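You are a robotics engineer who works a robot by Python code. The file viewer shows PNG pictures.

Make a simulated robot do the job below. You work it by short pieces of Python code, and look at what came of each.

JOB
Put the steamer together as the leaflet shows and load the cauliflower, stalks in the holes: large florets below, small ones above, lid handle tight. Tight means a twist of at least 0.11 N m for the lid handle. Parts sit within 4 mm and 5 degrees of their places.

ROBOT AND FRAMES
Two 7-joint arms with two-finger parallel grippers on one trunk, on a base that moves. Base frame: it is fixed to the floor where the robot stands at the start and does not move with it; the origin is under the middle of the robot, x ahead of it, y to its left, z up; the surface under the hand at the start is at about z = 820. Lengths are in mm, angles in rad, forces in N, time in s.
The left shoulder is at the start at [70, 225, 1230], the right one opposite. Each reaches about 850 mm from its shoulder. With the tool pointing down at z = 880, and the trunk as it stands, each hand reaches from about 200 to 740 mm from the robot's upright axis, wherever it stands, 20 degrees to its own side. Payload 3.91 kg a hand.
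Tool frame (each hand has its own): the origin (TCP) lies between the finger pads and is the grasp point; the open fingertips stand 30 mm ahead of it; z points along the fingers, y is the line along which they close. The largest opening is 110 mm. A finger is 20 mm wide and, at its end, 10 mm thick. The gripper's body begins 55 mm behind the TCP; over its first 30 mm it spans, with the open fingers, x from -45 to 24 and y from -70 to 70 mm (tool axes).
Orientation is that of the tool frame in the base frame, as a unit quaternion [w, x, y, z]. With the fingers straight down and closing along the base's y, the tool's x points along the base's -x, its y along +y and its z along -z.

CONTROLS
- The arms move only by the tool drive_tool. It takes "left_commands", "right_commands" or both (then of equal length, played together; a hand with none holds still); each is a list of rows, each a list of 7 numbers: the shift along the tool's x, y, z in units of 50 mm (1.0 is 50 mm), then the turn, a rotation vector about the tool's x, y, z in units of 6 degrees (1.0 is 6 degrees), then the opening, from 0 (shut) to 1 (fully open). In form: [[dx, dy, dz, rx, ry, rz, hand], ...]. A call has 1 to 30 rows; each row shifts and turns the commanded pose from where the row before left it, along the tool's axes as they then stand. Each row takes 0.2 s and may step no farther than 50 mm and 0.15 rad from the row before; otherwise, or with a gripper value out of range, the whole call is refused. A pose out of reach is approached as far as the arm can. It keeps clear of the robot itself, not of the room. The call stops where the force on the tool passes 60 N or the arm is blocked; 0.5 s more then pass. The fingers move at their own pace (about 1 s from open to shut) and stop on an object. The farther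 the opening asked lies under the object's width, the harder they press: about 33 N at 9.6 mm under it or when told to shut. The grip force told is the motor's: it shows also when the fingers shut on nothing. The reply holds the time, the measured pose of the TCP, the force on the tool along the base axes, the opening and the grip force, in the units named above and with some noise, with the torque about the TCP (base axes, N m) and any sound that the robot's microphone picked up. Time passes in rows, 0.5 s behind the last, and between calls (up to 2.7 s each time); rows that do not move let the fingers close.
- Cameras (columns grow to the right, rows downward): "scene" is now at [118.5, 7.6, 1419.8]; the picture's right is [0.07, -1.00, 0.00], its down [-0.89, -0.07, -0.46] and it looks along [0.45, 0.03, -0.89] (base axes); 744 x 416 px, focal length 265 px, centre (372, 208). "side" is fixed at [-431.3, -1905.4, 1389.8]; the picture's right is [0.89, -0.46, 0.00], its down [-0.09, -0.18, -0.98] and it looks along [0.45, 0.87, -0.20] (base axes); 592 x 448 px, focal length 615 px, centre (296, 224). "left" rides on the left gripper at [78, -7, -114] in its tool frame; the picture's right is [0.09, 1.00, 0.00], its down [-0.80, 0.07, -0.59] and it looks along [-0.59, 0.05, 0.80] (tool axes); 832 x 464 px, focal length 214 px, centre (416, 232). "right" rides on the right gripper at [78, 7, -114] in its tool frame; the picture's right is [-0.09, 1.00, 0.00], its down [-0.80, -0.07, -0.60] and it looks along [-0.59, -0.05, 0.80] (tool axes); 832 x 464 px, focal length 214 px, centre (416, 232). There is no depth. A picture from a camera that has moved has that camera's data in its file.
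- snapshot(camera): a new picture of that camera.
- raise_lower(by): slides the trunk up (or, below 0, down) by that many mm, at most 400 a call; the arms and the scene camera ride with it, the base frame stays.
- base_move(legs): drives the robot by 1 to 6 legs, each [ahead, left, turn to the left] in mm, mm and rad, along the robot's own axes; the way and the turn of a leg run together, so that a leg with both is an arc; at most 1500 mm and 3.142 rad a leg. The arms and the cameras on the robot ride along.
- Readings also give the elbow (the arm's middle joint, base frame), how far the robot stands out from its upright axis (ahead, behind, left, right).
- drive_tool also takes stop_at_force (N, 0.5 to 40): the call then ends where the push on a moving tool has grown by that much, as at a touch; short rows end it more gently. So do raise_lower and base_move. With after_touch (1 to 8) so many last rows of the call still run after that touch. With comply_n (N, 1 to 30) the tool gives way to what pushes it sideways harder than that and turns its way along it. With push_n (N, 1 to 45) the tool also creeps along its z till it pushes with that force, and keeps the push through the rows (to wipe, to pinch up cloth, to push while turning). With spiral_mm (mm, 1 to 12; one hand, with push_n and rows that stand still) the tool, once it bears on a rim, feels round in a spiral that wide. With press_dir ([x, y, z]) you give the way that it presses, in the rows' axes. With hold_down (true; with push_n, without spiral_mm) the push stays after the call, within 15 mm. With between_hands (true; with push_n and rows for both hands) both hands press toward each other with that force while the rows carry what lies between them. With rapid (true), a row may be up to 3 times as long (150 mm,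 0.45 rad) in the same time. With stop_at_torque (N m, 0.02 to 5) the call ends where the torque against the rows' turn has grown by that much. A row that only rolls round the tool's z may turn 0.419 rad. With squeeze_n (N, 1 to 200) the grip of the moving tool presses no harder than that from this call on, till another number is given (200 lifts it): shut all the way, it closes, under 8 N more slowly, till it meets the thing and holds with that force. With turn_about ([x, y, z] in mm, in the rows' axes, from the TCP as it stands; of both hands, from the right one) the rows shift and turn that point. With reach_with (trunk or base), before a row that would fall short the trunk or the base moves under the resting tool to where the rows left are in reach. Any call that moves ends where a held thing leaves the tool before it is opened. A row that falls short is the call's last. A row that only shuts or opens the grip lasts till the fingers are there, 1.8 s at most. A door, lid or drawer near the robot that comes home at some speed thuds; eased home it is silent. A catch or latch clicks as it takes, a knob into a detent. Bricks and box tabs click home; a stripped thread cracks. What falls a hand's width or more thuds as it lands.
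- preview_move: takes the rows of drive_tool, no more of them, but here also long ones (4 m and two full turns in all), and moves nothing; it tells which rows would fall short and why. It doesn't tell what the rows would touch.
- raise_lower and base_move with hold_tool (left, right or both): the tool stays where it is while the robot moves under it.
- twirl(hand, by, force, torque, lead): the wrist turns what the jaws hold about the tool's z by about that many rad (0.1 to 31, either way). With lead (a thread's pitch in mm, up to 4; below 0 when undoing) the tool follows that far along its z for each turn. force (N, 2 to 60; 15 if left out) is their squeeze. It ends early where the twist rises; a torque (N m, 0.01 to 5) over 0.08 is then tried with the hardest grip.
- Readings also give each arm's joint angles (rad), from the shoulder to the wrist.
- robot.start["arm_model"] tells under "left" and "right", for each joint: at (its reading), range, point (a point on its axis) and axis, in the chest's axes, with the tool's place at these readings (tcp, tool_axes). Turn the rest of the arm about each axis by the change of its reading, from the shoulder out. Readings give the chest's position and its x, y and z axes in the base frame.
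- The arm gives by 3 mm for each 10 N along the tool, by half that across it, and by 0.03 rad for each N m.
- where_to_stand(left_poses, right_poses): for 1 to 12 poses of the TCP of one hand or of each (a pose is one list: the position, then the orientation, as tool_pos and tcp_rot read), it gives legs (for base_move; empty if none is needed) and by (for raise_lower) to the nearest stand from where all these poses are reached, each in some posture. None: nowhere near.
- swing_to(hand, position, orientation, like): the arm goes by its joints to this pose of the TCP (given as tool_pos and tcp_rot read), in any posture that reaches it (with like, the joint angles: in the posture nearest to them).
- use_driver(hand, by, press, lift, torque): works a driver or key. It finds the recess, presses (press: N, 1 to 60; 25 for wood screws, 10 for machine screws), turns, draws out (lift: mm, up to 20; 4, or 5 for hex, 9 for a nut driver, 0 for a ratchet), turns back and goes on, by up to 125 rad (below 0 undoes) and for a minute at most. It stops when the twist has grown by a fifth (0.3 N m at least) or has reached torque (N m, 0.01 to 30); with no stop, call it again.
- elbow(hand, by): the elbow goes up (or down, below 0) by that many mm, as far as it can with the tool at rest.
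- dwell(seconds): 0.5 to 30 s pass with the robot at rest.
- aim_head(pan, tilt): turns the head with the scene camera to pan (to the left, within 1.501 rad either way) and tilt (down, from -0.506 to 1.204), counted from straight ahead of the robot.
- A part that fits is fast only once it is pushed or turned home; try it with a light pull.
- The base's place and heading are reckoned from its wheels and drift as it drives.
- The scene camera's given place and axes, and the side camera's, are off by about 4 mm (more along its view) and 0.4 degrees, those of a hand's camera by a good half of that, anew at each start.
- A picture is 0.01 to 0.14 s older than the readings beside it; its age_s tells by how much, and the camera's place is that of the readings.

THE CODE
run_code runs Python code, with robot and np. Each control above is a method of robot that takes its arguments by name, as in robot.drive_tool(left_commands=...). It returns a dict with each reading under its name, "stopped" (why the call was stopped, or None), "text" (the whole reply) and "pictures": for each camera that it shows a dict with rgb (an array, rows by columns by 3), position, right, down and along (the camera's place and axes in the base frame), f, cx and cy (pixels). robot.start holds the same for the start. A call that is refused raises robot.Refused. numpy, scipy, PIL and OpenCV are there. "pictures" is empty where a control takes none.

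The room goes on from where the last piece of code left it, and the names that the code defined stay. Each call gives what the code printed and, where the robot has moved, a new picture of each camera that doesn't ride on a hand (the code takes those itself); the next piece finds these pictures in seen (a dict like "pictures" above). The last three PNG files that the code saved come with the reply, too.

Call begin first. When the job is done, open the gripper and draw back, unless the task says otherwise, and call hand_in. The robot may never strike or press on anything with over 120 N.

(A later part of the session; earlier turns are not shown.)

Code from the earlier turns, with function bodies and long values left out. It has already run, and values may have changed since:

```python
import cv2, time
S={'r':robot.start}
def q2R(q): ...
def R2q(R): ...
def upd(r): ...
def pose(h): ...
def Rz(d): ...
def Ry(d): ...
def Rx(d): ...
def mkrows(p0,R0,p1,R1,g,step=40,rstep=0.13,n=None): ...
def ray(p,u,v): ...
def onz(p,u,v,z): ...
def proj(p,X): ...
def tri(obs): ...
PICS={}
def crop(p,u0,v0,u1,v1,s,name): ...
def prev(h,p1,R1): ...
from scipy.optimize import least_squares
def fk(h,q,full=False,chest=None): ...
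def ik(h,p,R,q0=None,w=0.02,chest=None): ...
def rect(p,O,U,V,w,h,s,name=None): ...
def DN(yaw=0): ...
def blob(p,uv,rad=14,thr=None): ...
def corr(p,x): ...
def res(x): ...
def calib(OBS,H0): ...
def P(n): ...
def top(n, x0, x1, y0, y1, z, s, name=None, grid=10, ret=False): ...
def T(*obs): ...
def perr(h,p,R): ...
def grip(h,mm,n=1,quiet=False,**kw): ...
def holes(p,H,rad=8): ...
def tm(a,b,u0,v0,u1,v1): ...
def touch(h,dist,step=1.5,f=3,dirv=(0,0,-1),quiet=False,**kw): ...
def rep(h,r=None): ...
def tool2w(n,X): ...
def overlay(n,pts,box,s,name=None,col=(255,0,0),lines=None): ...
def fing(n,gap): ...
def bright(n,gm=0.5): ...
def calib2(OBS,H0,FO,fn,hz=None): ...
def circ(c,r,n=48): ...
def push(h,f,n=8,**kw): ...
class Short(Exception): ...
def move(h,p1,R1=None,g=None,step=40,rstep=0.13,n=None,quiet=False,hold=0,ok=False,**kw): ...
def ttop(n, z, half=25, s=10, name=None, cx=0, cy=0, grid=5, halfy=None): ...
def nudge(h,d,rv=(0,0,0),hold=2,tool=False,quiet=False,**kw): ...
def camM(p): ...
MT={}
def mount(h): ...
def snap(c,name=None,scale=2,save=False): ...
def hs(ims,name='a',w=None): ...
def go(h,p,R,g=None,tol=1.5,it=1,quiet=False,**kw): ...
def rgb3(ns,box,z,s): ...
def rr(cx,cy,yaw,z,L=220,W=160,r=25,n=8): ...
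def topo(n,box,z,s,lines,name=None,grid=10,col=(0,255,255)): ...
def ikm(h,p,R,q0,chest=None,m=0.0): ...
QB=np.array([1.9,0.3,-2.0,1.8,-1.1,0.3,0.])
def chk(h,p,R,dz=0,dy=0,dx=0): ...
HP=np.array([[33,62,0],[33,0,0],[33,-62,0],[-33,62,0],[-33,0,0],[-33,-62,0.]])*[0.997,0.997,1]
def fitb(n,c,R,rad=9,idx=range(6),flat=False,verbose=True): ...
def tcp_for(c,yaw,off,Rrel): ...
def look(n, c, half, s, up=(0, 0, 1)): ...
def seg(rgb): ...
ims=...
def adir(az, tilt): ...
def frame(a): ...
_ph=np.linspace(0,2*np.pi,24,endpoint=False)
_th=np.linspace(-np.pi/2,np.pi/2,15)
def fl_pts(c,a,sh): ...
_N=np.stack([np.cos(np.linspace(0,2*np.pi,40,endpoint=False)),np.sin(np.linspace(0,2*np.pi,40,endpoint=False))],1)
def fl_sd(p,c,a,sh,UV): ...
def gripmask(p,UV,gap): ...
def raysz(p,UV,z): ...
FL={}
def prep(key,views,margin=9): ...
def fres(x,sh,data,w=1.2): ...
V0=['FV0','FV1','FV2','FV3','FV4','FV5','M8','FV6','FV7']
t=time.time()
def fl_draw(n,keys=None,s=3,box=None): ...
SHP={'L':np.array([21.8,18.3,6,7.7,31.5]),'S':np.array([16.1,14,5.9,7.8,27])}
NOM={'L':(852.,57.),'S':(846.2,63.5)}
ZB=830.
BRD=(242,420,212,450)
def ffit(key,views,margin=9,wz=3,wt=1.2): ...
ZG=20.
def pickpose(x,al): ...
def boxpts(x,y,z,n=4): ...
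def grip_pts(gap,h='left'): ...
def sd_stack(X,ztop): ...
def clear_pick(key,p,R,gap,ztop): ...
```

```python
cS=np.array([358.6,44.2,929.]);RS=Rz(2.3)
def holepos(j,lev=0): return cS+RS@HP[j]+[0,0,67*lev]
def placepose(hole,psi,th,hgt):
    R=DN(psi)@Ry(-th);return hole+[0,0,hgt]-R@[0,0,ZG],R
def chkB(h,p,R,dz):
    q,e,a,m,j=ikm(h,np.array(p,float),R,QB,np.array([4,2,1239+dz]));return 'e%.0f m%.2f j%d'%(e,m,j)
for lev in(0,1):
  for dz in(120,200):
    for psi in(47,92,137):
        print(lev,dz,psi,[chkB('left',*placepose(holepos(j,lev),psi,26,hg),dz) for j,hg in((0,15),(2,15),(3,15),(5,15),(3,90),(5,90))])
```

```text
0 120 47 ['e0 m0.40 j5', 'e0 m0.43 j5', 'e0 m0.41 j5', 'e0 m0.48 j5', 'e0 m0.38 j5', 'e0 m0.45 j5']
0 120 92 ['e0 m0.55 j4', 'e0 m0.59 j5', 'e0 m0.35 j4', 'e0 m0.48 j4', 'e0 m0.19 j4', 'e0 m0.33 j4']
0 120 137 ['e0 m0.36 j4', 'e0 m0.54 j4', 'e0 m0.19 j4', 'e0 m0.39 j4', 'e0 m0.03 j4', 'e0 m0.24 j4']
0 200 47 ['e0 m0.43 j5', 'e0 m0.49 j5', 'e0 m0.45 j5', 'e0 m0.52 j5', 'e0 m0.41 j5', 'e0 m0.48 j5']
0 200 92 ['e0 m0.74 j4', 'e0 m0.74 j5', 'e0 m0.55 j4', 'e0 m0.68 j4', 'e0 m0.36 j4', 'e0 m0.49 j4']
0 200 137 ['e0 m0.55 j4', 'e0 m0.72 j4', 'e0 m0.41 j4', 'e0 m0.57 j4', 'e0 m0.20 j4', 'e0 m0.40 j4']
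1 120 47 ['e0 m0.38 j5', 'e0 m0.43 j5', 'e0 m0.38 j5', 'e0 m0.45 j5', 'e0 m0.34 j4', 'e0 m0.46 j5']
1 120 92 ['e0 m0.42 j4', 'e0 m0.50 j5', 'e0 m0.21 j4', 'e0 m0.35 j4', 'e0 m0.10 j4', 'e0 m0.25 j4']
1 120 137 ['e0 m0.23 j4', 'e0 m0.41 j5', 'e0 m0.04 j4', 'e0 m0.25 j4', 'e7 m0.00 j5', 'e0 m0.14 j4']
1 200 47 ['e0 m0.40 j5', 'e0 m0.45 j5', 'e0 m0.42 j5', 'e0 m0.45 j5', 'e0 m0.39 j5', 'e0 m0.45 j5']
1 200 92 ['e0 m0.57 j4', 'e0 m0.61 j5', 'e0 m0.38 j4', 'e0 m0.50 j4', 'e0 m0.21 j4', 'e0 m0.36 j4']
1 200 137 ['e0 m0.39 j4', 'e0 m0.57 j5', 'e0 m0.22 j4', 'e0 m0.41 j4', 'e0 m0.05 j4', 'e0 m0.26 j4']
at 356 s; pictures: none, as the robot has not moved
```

```python
def clear_place(j,lev,psi,th,gap,hgt=15,filled=range(6),rn=23):
    p,R=placepose(holepos(j,lev),psi,th,hgt);B,F=grip_pts(gap);A=p+np.vstack([B,F])@R.T;fz=holepos(j,lev)[2]
    L=(A-cS)@RS;q=np.abs(L[:,:2])-[55,85];d=np.abs(np.linalg.norm(np.maximum(q,0),axis=1)+np.minimum(q.max(1),0)-23.3)-1.8
    dz=A[:,2]-(fz+53);dw=np.where(dz>0,np.hypot(np.maximum(d,0),dz),d)
    dn=min([np.linalg.norm(A-(holepos(k,lev)+[0,0,12]),axis=1).min()-rn for k in filled if k!=j] or [99])
    return '%d/%d/%d'%(dw.min(),dn,A[:,2].min()-fz)
for psi in(2,25,47,70,92): print(psi,[clear_place(j,0,psi,26,52) for j in range(6)])
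move('left',[450,330,930],DN(0),quiet=True)
upd(robot.raise_lower(by=105));print(S['r']['chest position'])
def Rz_x(zv,xv):
    zv=np.array(zv,float);zv/=np.linalg.norm(zv);xv=np.array(xv,float);xv-=zv*(xv@zv);xv/=np.linalg.norm(xv);return np.array([xv,np.cross(zv,xv),zv]).T
RI=Rz(90)@DN(0)@Ry(65);print(RI)
print(chk('right',[540,-30,985],RI,140))
prev('right',[540,-30,985],RI)
for psi in(2,25,47): print(chkB('left',*placepose(np.array([540,70,1060.]),psi,26,0),140))
```

```text
2 ['1/1/1', '13/1/1', '1/1/1', '2/1/1', '30/1/1', '2/1/1']
25 ['-1/0/1', '1/-2/1', '0/-2/1', '-1/0/1', '17/-2/1', '4/-2/1']
47 ['-1/8/1', '-1/7/1', '-1/7/1', '-1/8/1', '8/7/1', '8/7/1']
70 ['-1/4/1', '-1/4/1', '-1/4/1', '1/0/1', '3/0/1', '3/0/1']
92 ['0/5/1', '1/5/1', '1/5/1', '1/4/1', '1/4/1', '1/4/1']
[6.8, 0.8, 1381.1]
[[ 0.     1.     0.   ]
 [ 0.423 -0.     0.906]
 [ 0.906  0.    -0.423]]
A e91 a0.46 m0.00 j1 q2=2.57 q7=-1.7 | B e0 a0.00 m0.70 j3 q2=0.60 q7=-2.2
every row is in reach
e1 m0.00 j3
e0 m0.21 j3
e0 m0.32 j5
at 359 s; pictures: scene, side
```

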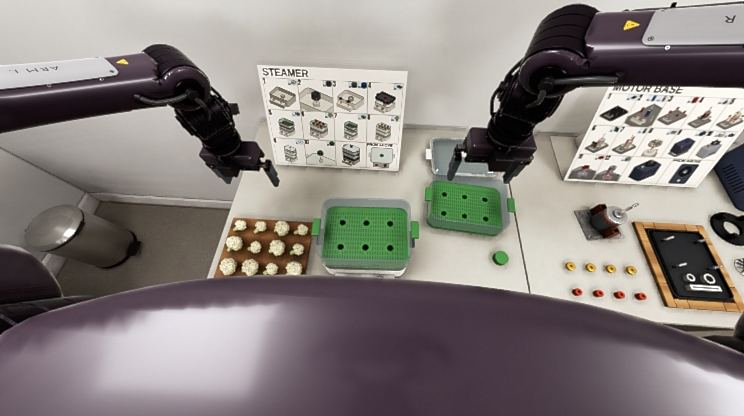

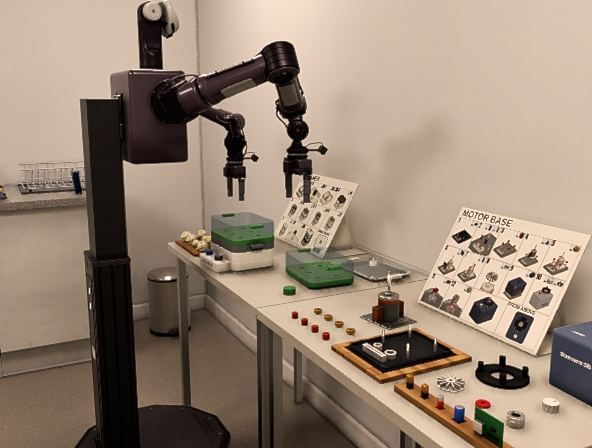

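```python
def grip_pts(gap,h='left'):
    sy=-7 if h=='left' else 7
    B=[boxpts((-45,24),(-70,70),(-85,-55)),boxpts((-47,40),(-68,68),(-130,-85)),boxpts((55,100),(sy-22,sy+22),(-150,-98))]
    a=np.linspace(0,2*np.pi,16);B+=[np.stack([50*np.cos(a),50*np.sin(a),0*a+z],1) for z in(-130,-160,-190,-220,-240)]
    F=[]
    for s in(1,-1): F+=[boxpts((-10,10),(s*gap/2,s*(gap/2+10)),(10,30),3),boxpts((-10,10),(s*gap/2,s*(gap/2+14.7)),(-55,10),7)]
    return np.vstack(B),np.vstack(F)
_snap=snap
def snap(c,name=None,scale=2,save=False):
    p=_snap(c,name,scale,save)
    if c in('left','right'): p['gap']=S['r'][c+'_finger_gap']
    return p
move('right',[540,-60,1030],Rz(45)@DN(0)@Ry(30),quiet=True,g=0)
move('right',[540,-30,985],RI,hold=2)
key=(1,0);p,R=pickpose(FL[key]['x'],32)
move('left',[360,400,980],DN(90),quiet=True,g=56/110)
go('left',p-R[:,2]*60,R);print(S['r']['left_joint angles'])
snap('left','N1')
hs([fl_draw('N1',s=4,box=(230,40,600,260))])
```

```text
R t 363.3 p [535.7 -30.7 984.1] z [ 0.002  0.907 -0.422] yaw 89.9 F [0.17, -0.2, 0.15] T [0.0, -0.01, 0.02] gap 0.2 gf 23.5
L t 369.2 p [368.9 385.1 919.7] z [-0.372  0.378 -0.848] yaw 133.9 F [-0.06, -0.28, 0.05] T [-0.03, -0.01, -0.01] gap 56.3 gf 0.1
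[1.393, 0.761, -2.149, 1.438, -1.417, -0.087, 1.504]
at 369 s; pictures: scene, side, a.png
```

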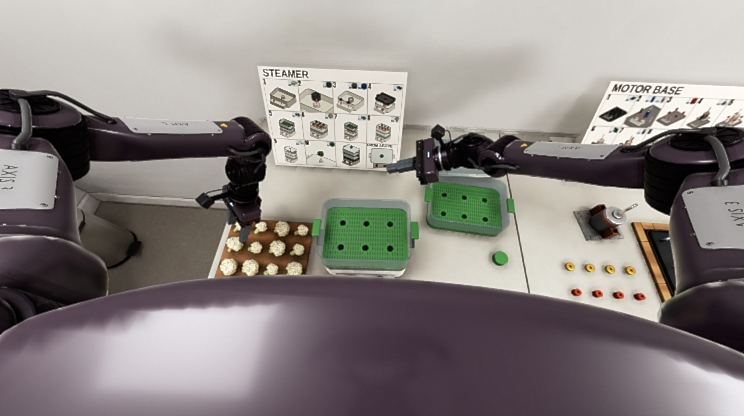

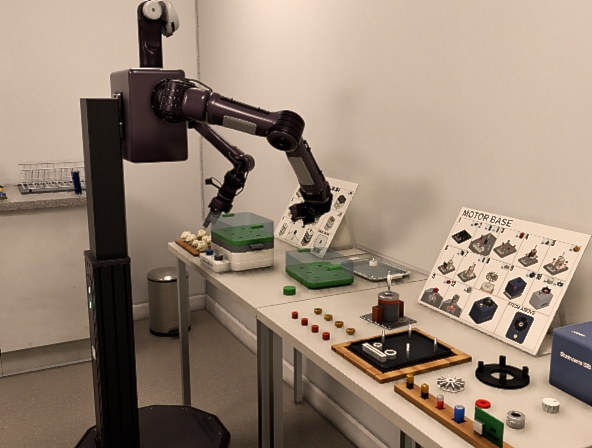

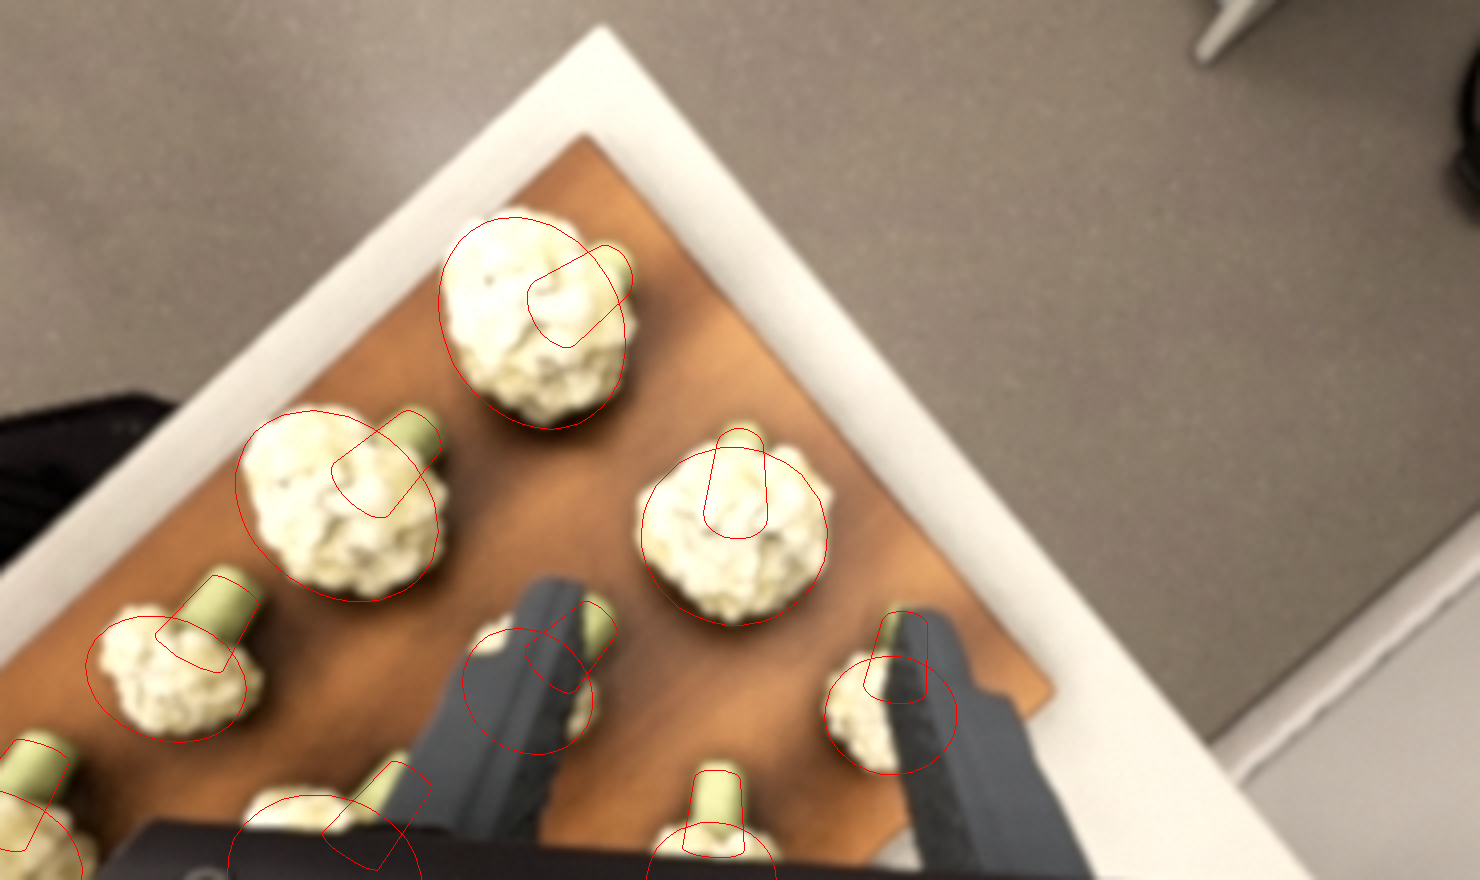

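```python
move('left',p-R[:,2]*25,R,step=15,quiet=True)
r=move('left',p,R,step=5,stop_at_force=3,hold=2)
snap('left','N2')
grip('left',0,n=2,squeeze_n=8)
snap('left','N3')
p0,R0=pose('left')
move('left',p0+[0,0,25]-R[:,2]*10,R,step=8,hold=1)
snap('left','N4')
hs([overlay(n,[],(350,130,480,260),4) for n in('N2','N3','N4')])
```

```text
L t 371.8 p [345.8 408.5 870.3] z [-0.372  0.377 -0.848] yaw 134.5 F [0.3, 0.01, -0.3] T [-0.04, 0.02, 0.02] gap 56.3 gf 0.0
L t 373.4 p [345.6 408.4 870.4] z [-0.372  0.381 -0.847] yaw 134.5 F [-0.01, -0.19, 0.06] T [0.02, -0.03, -0.03] gap 42.3 gf 8.8
L t 374.8 p [348.1 405.5 903.5] z [-0.366  0.383 -0.848] yaw 134.0 F [-0.4, -0.2, 0.0] T [0.0, 0.01, 0.0] gap 42.0 gf 8.5
at 375 s; pictures: scene, side, a.png
```

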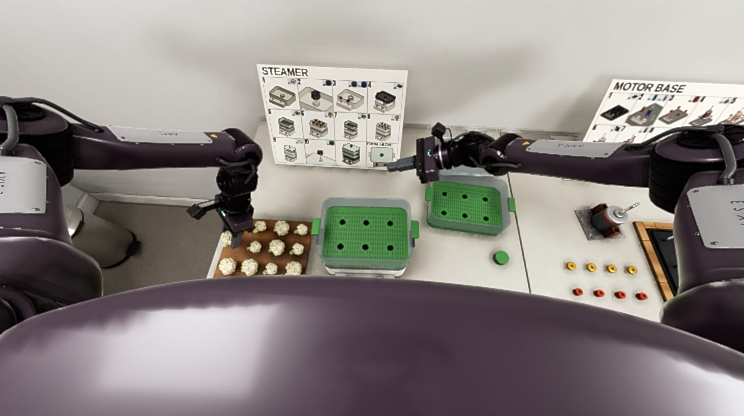

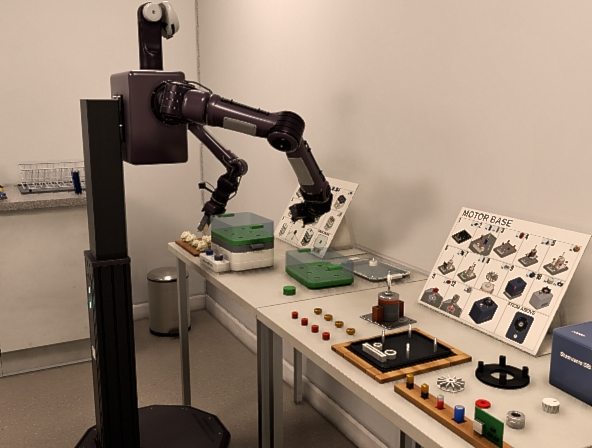

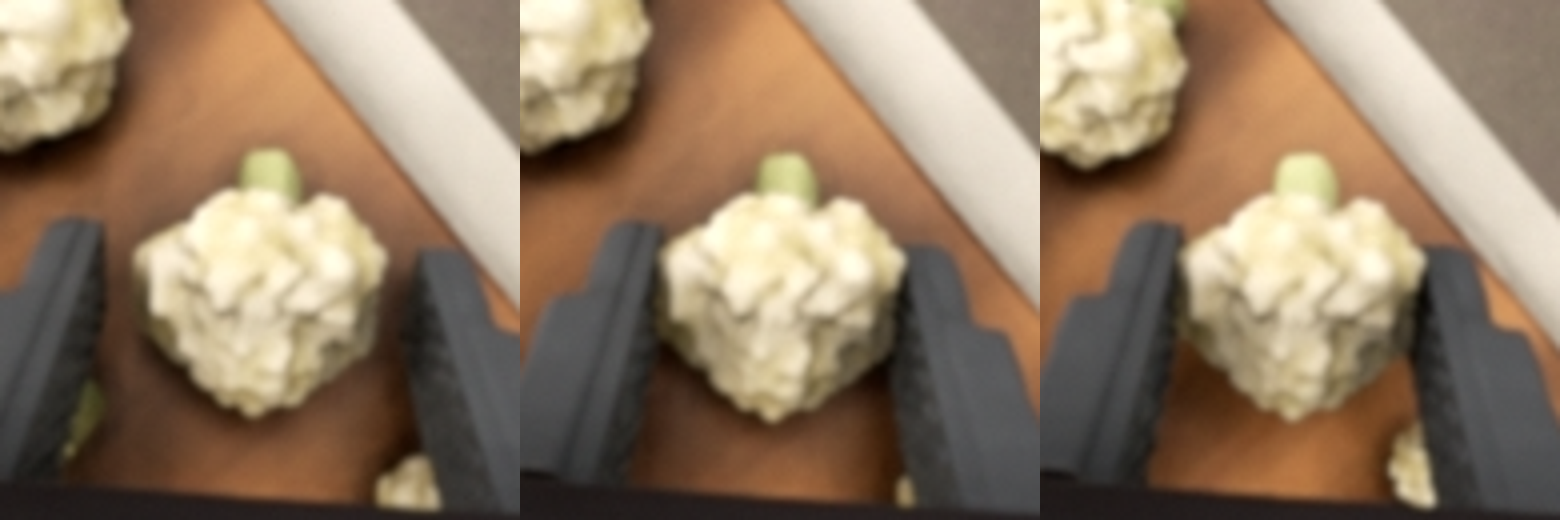

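```python
FL[key]['gone']=True
def via_up(z=1000):
    p0,R0=pose('left');move('left',[p0[0],p0[1],950],R0,quiet=True)
via_up()
move('left',[400,300,1060],DN(90),quiet=True)
IP=np.array([520,70,1062.])
pI,RIl=placepose(IP,30,25,0)
move('left',pI+[0,90,20],RIl,quiet=True)
move('left',pI,RIl,hold=3)
snap('left','N5');snap('right','N6',save=True)
t,R=PICS['N5']['tool'];c=t+R@[0,0,ZG];a=R@[np.sin(np.radians(25)),0,np.cos(np.radians(25))]
def hull_lines(n,c,a,k):
    p=P(n);L=[]
    for Q in fl_pts(c,a,SHP[k]):
        uv=proj(p,Q);hi=cv2.convexHull(uv.astype(np.float32),returnPoints=False).ravel();L.append(Q[np.r_[hi,hi[0]]])
    return L
def around(n,c,half,s,lines):
    uv=proj(P(n),c).astype(int);u0=int(np.clip(uv[0]-half,0,832-2*half));v0=int(np.clip(uv[1]-half,0,464-2*half))
    return overlay(n,[],(u0,v0,u0+2*half,v0+2*half),s,lines=lines)
hs([around(n,c+a*8,60,6.5,hull_lines(n,c,a,'L')+[x for x in fing('N5',42)]) for n in('N5','N6')])
```

```text
L t 382.6 p [ 527.3   73.6 1078.4] z [-0.371 -0.207 -0.905] yaw 29.5 F [-0.02, -0.08, -0.33] T [-0.01, -0.03, 0.04] gap 42.0 gf 8.7
at 383 s; pictures: scene, side, N6.png, a.png
```

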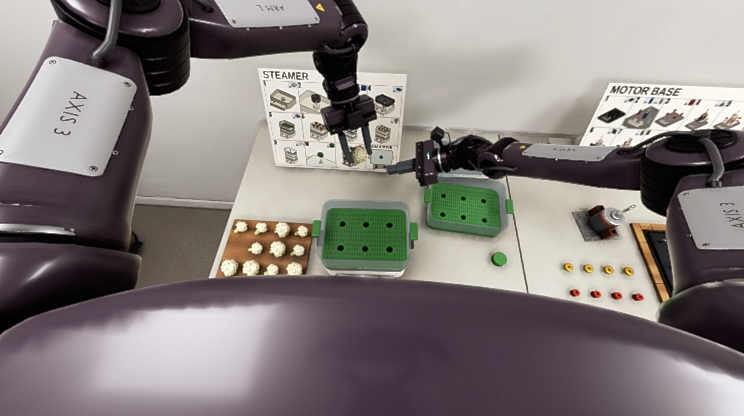

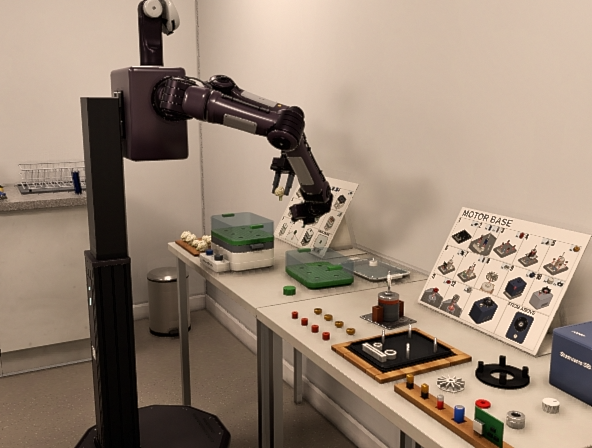

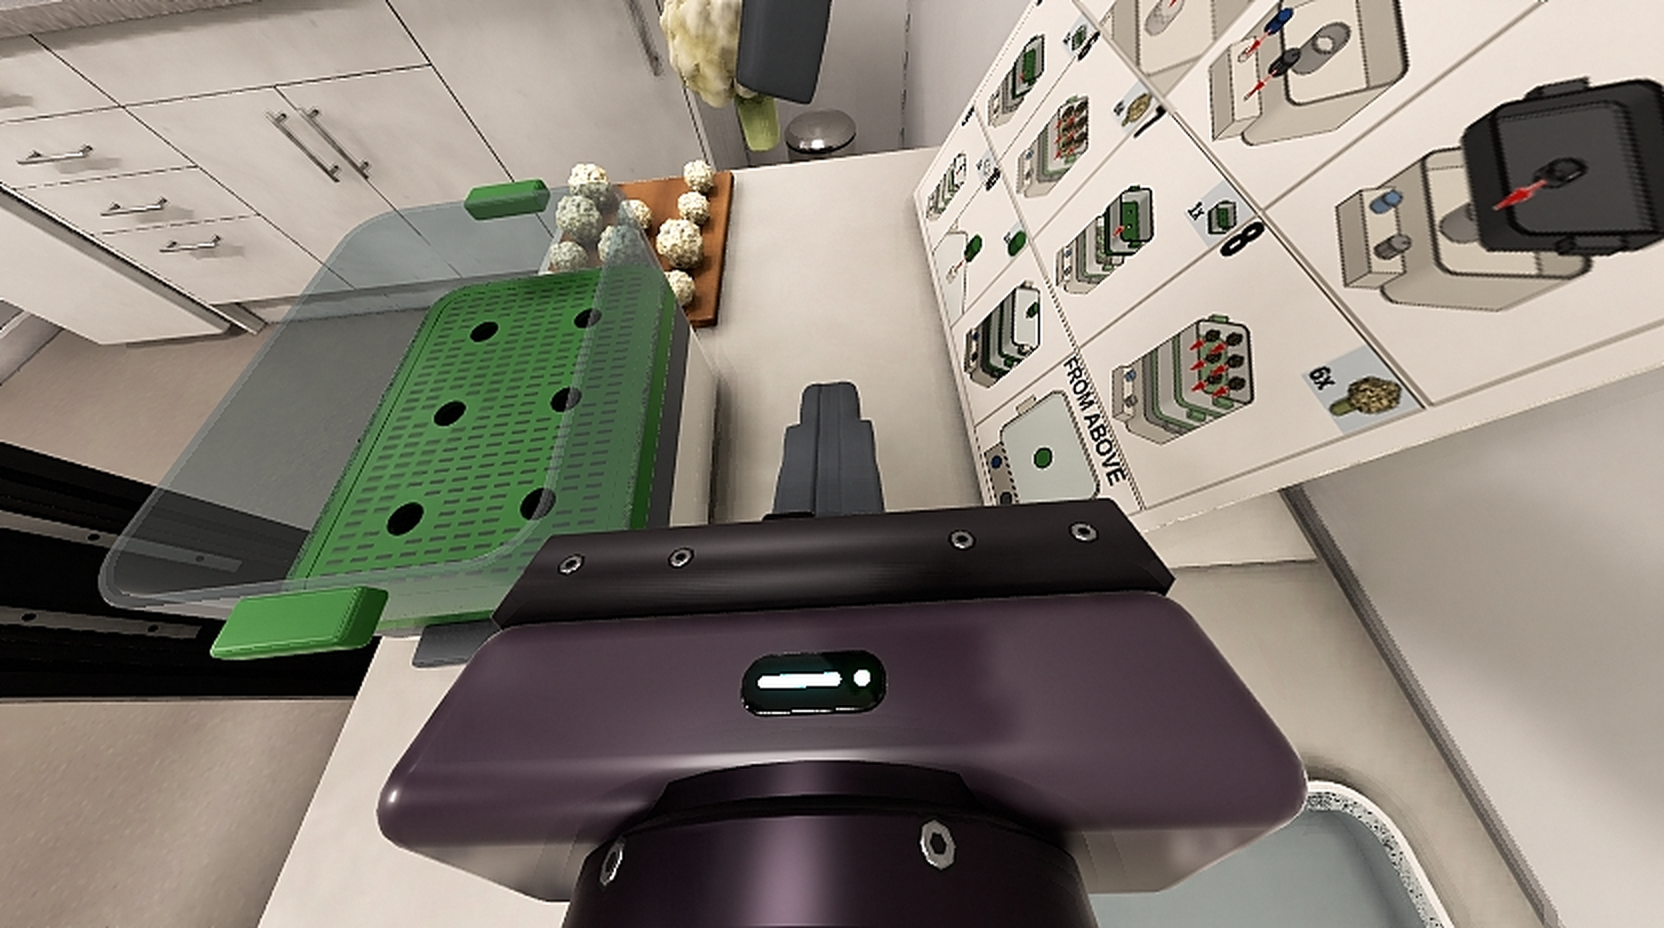

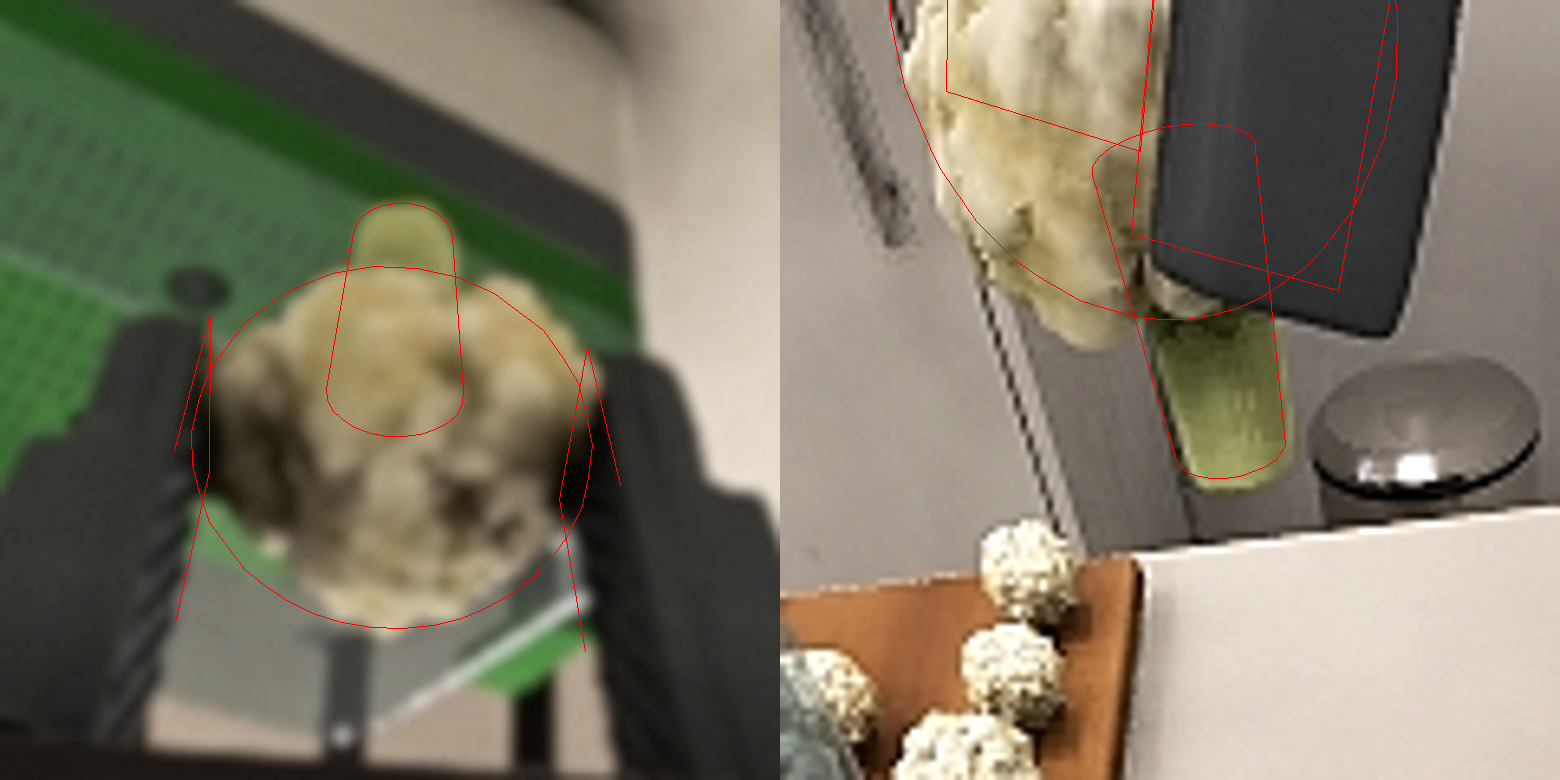

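```python
for psi in(47,92,115,137): print(psi,[clear_place(j,0,psi,25,48,17) for j in range(6)])
def tipT(k,th): return np.array([0,0,ZG])+SHP[k][4]*np.array([np.sin(np.radians(th)),0,np.cos(np.radians(th))])
def tippose(X,psi,th,tt):
    R=DN(psi)@Ry(-th);return np.array(X,float)-R@tt,R
tt=tipT('L',25)+[0,0.3,0];j=2;psi=92
move('left',pI+[-30,40,20],RIl,quiet=True)
p,R=tippose(holepos(j)+[0,0,80],psi,25,tt);move('left',p,R,quiet=True)
p,R=tippose(holepos(j)+[0,0,18],psi,25,tt);go('left',p,R,step=15)
snap('left','N7');cc,RR=fitb('N7',cS,RS,flat=True)
t,Rt=PICS['N7']['tool'];print('tip-hole',t+Rt@tt-(cc+RR@HP[j]))
overlay('N7',[],(250,20,600,260),4.5,'a',lines=[circ(cc+RR@HP[k],8.4) for k in range(6)]+hull_lines('N7',t+Rt@[0,0,ZG],np.array([0,0,-1.]),'L'));
```

```text
47 ['-1/8/3', '-1/8/3', '-1/9/3', '-1/8/3', '10/8/3', '10/9/3']
92 ['4/7/3', '4/7/3', '4/7/3', '4/7/3', '4/7/3', '4/7/3']
115 ['4/3/3', '6/3/3', '6/3/3', '-1/6/3', '-1/6/3', '-1/6/3']
137 ['-1/9/3', '10/9/3', '10/9/3', '-1/9/3', '-1/9/3', '-1/9/3']
L t 389.1 p [394.1  -7.6 996.5] z [ 0.008 -0.419 -0.908] yaw 91.7 F [0.13, -0.19, -0.12] T [-0.03, 0.0, 0.0] gap 42.0 gf 8.9
basket N7 [1, 2, 4, 5] [357.064  42.961 928.478] rpy [-0.002 -0.001  2.352] res 0.26
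tip-hole [ 1.486  1.897 17.114]
at 389 s; pictures: scene, side, a.png
```

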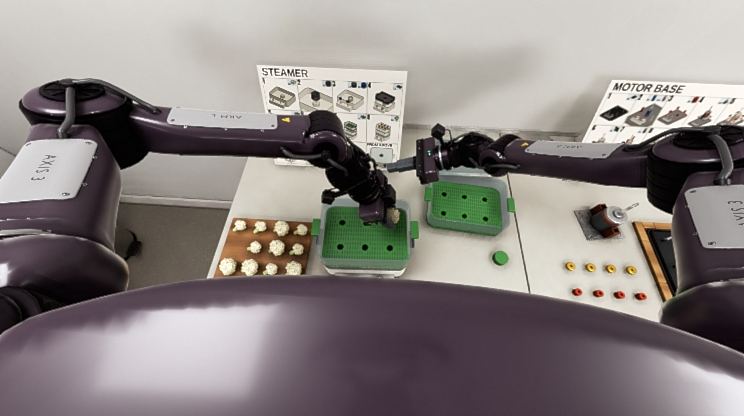

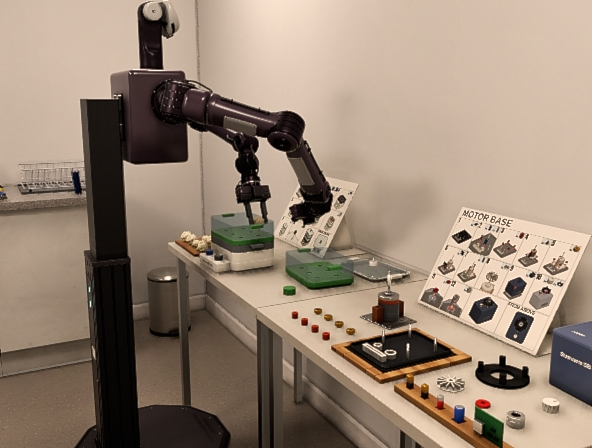

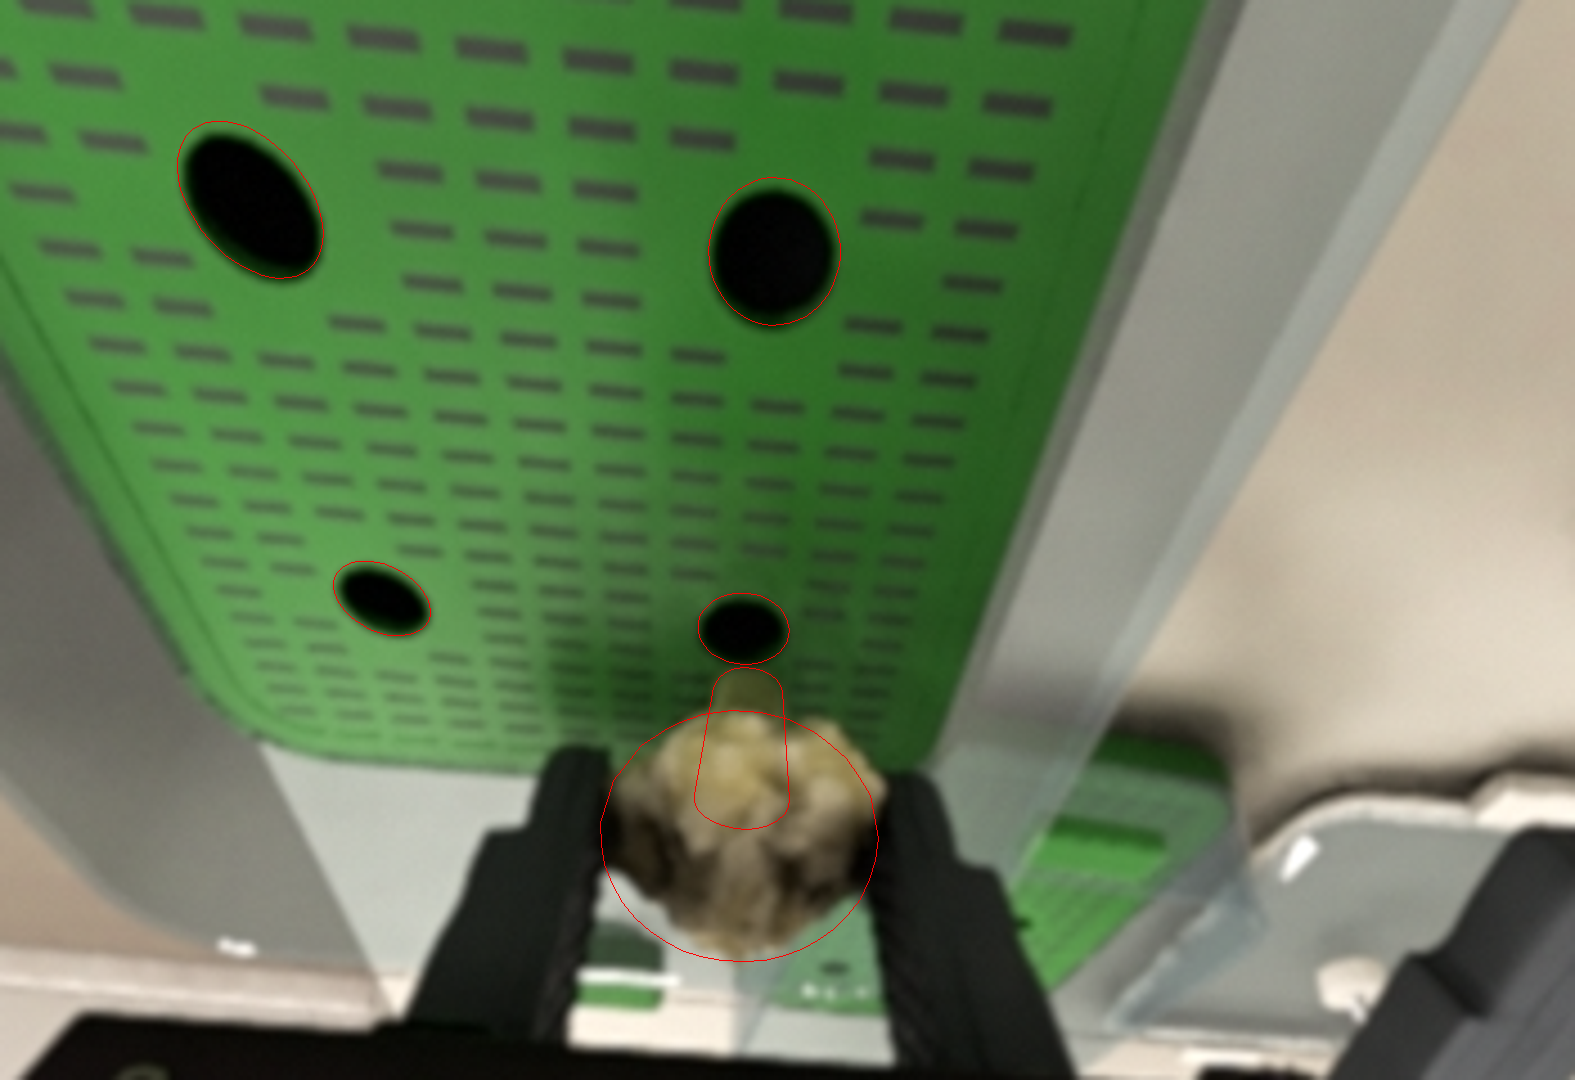

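```python
nudge('left',[-1.4,-1.6,-10],quiet=True)
snap('left','N8');cc,RR=fitb('N8',cc,RR,idx=[1,4,5],flat=True)
t,Rt=PICS['N8']['tool'];print('tip-hole',t+Rt@tt-(cc+RR@HP[j]))
touch('left',26,step=1,f=2.5)
snap('left','N9');cc,RR=fitb('N9',cc,RR,idx=[1,4,5],flat=True)
t,Rt=PICS['N9']['tool'];print('tip-hole',t+Rt@tt-(cc+RR@HP[j]))
snap('right','N10')
hs([overlay(n,[],(350,120,480,250),4) for n in('N8','N9')]+[cv2.resize(look('N10',holepos(j)+[0,0,15],45,6),(520,520))])
```

```text
basket N8 [1, 5] [357.768  42.474 929.138] rpy [-0.002 -0.001  2.587] res 0.05
tip-hole [ 0.791 -0.1    6.788]
L t 395.5 p [393.1 -11.4 962.8] z [ 0.008 -0.421 -0.907] yaw 91.7 F [0.1, 0.3, -0.1] T [0.0, 0.0, 0.03] gap 42.0 gf 9.1
    >> stopped in row 26 (left hand): the force on the tool changed by as much as was asked; the commanded pose now lies on the row's line, as far along as the tool got
basket N9 [5] [357.585  42.352 929.138] rpy [-0.002 -0.001  2.587] res 0.00
tip-hole [  0.043  -0.597 -15.676]
at 395 s; pictures: scene, side, a.png
```

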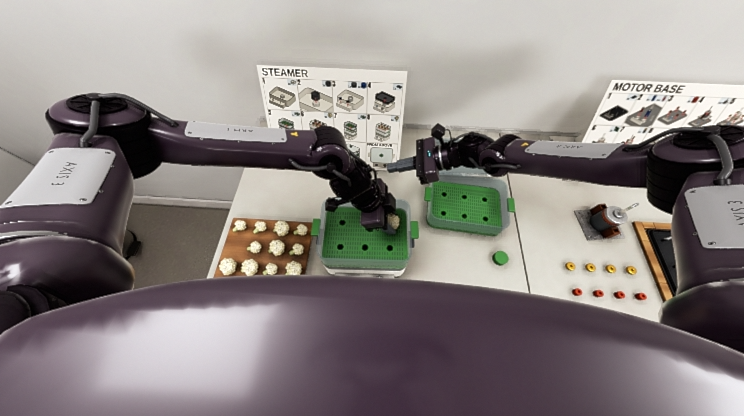

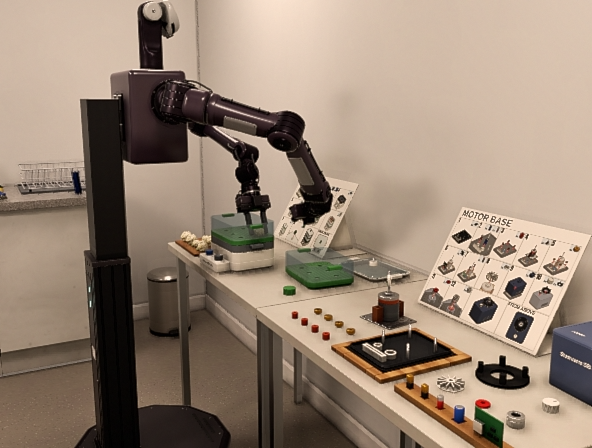

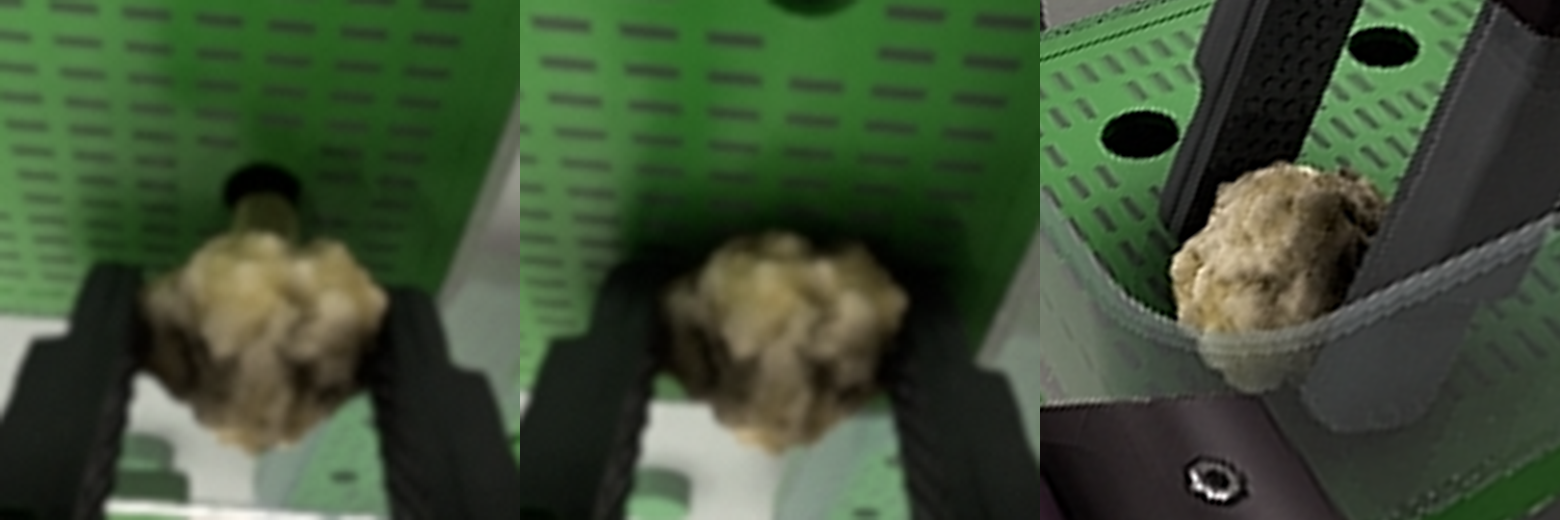

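```python
grip('left',50,n=2)
snap('left','N11')
p0,R0=pose('left')
move('left',p0+[0,0,35],R0,step=7,hold=1)
snap('left','N12')
move('left',p0+[0,0,80],R0,step=25,quiet=True)
snap('right','N13')
hs([overlay(n,[],(350,100,480,250),4) for n in('N11','N12')]+[cv2.resize(look('N13',holepos(j)+[0,0,15],(39,45),6),(520,600))])
```

```text
L t 396.4 p [393.1 -11.3 962.4] z [ 0.008 -0.421 -0.907] yaw 91.7 F [-0.24, 0.12, 0.05] T [-0.01, 0.0, 0.0] gap 50.1 gf 0.1
L t 397.9 p [395.4 -12.1 995.7] z [ 0.008 -0.416 -0.909] yaw 91.7 F [0.1, 0.4, 0.0] T [-0.02, -0.03, -0.04] gap 50.1 gf 0.1
at 399 s; pictures: scene, side, a.png
```

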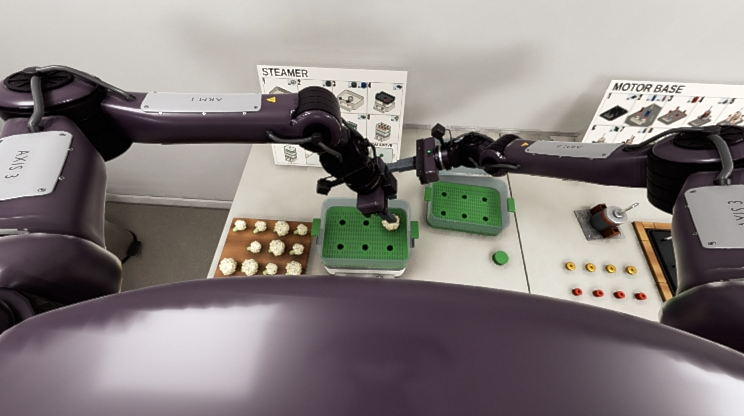

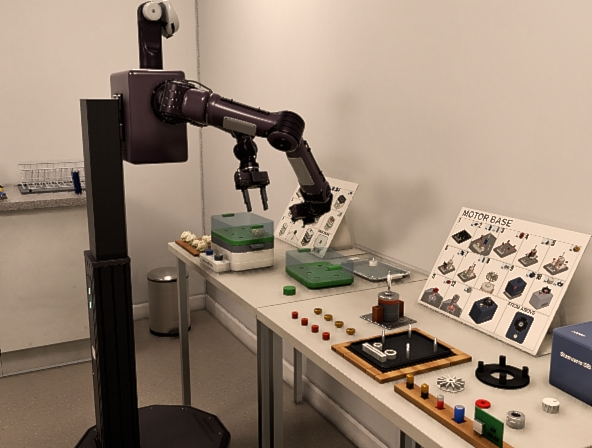

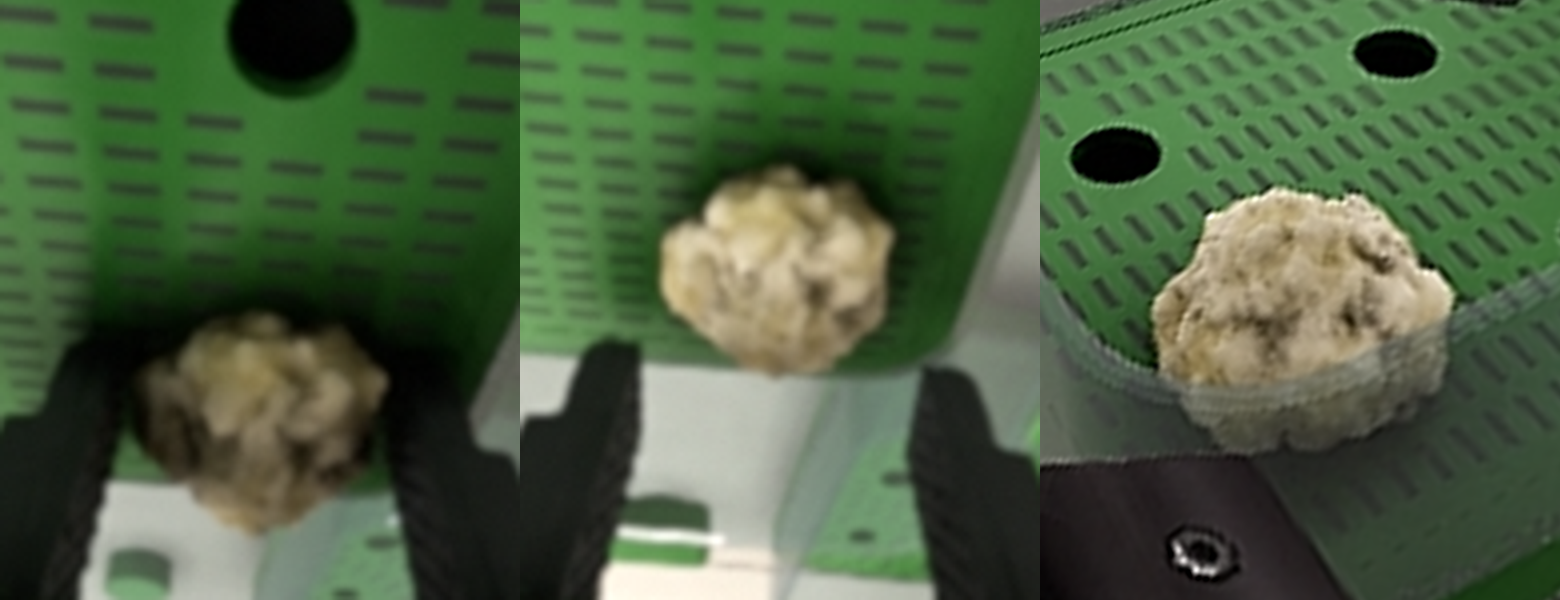

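```python
CUR={}
GAP={'L':53.,'S':42.}
def pick(key,al,gap=None,zg=ZG,insp=True):
    f=FL[key];k=f['k'];gap=gap or GAP[k]
    R=DN(f['x'][3])@Ry(al);p=f['x'][:3]-R@[0,0,zg]
    p0,R0=pose('left')
    if p0[1]<250: move('left',[400,300,max(p0[2],1050 if LEV==0 else 1110)],DN(90),quiet=True,g=gap/110)
    pre=p-R[:,2]*35+[0,0,25]
    move('left',pre+[0,10,45],R,quiet=True,g=gap/110)
    go('left',pre,R,quiet=True);snap('left','Q1')
    xo=f['x'].copy();g=dict(f);data=prep(key,['Q1']);sh=SHP[k]
    if data:
        s=least_squares(lambda d:np.r_[fres(xo+[d[0],d[1],0,d[2],0],sh,data),d[:2]*0.5,d[2]*0.4],np.zeros(3));d=np.clip(s.x,[-4,-4,-8],[4,4,8]);print('refit',s.x)
        xo=xo+[d[0],d[1],0,d[2],0]
    R=DN(xo[3])@Ry(al);p=xo[:3]-R@[0,0,zg]
    move('left',p-R[:,2]*22+[0,0,6],R,step=15,quiet=True)
    r=move('left',p,R,step=5,stop_at_force=3,hold=2,quiet=True)
    if r['stopped']: rep('left');raise Short('touched on the way in')
    snap('left','Q2')
    grip('left',0,n=2,squeeze_n=8)
    p0,R0=pose('left')
    move('left',p0+[0,0,25]-R[:,2]*8,R,step=8,hold=1,quiet=True)
    snap('left','Q3');f['gone']=True
    CUR.update(key=key,k=k,th=xo[4]-al,zg=zg,gap=S['r']['left_finger_gap'],x=xo)
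    if CUR['gap']<1.6*sh[0]: raise Short('no floret in hand?')
    if insp: inspect()
def inhand(n,d=(0,0,0),dth=0,dy=0):
    t,R=PICS[n]['tool'];th=np.radians(CUR['th']+dth)
    a=np.array([np.sin(th),np.radians(dy),np.cos(th)]);a/=np.linalg.norm(a);return t+R@(np.array([0,0,CUR['zg']])+d),R@a
def inspect():
    p0,R0=pose('left');move('left',[p0[0],p0[1],955],R0,quiet=True)
    move('left',[420,300,1070],DN(90),quiet=True)
    pI,RIl=placepose(IP,30,CUR['th'],0)
    move('left',pI+[10,110,10],RIl,quiet=True);move('left',pI,RIl,hold=3,quiet=True)
    snap('left','Q4');snap('right','Q5');show()
def show(**kw):
    ims=[]
    for n,m in(('Q2','Q2'),('Q3','Q3'),('Q4','Q5')):
        c,a=inhand(n,**kw);ims.append(around(m,c+a*10,52,5,hull_lines(m,c,a,CUR['k'])))
    hs(ims)
LEV=0
IP=np.array([530,75,1052.])
move('right',[550,-35,985],RI,hold=1,quiet=True)
for key,f in FL.items():
    if f.get('gone') or f['k']!='L': continue
    print(key,[(al,{k:float(v) for k,v in clear_pick(key,*pickpose(f['x'],al),53,981).items()}) for al in(0,25,32)])
```

```text
(0, 2) [(0, {'stack': 64.7, 'neigh': -5.4, 'board': 11.8}), (25, {'stack': 6.0, 'neigh': -3.3, 'board': 8.5}), (32, {'stack': -7.3, 'neigh': -2.7, 'board': 8.0})]
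(1, 2) [(0, {'stack': 68.6, 'neigh': -4.6, 'board': 12.9}), (25, {'stack': 11.7, 'neigh': -8.1, 'board': 9.6}), (32, {'stack': -1.4, 'neigh': -8.7, 'board': 9.1})]
(2, 0) [(0, {'stack': 201.0, 'neigh': 28.3, 'board': 12.7}), (25, {'stack': 122.9, 'neigh': 22.9, 'board': 9.4}), (32, {'stack': 94.1, 'neigh': 19.2, 'board': 8.9})]
(2, 1) [(0, {'stack': 143.3, 'neigh': 1.6, 'board': 13.9}), (25, {'stack': 71.4, 'neigh': 0.4, 'board': 10.6}), (32, {'stack': 45.2, 'neigh': -0.8, 'board': 10.1})]
(2, 3) [(0, {'stack': 26.6, 'neigh': 6.8, 'board': 13.5}), (25, {'stack': -25.0, 'neigh': 5.0, 'board': 10.3}), (32, {'stack': -33.3, 'neigh': 3.8, 'board': 9.8})]
at 400 s; pictures: scene, side
```

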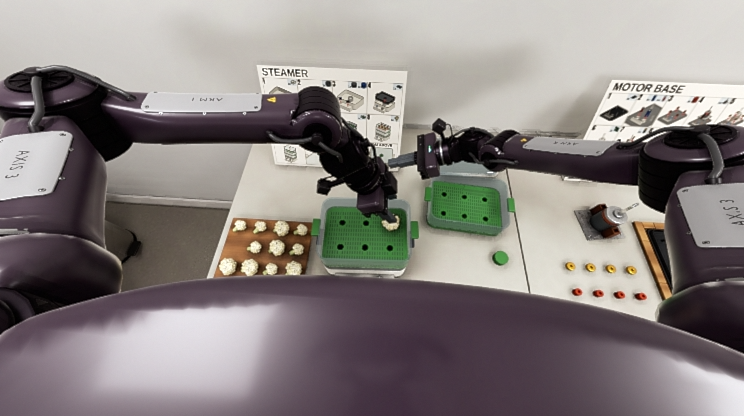

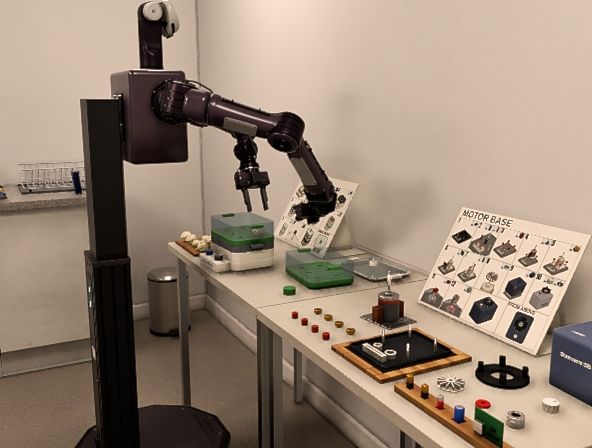

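```python
pick((2,0),32);print(CUR)
```

```text
refit [-1.987  1.538 -1.479]
L t 409.4 p [272.9 407.3 873.3] z [-0.09   0.519 -0.85 ] yaw 99.3 F [0.04, 0.33, 1.14] T [0.05, -0.03, -0.02] gap 42.4 gf 8.7
{'key': (2, 0), 'k': 'L', 'th': np.float64(25.05074742344042), 'zg': 20.0, 'gap': 42.4, 'x': array([271.317, 414.745, 852.668,  99.441,  57.051])}
at 418 s; pictures: scene, side, a.png
```

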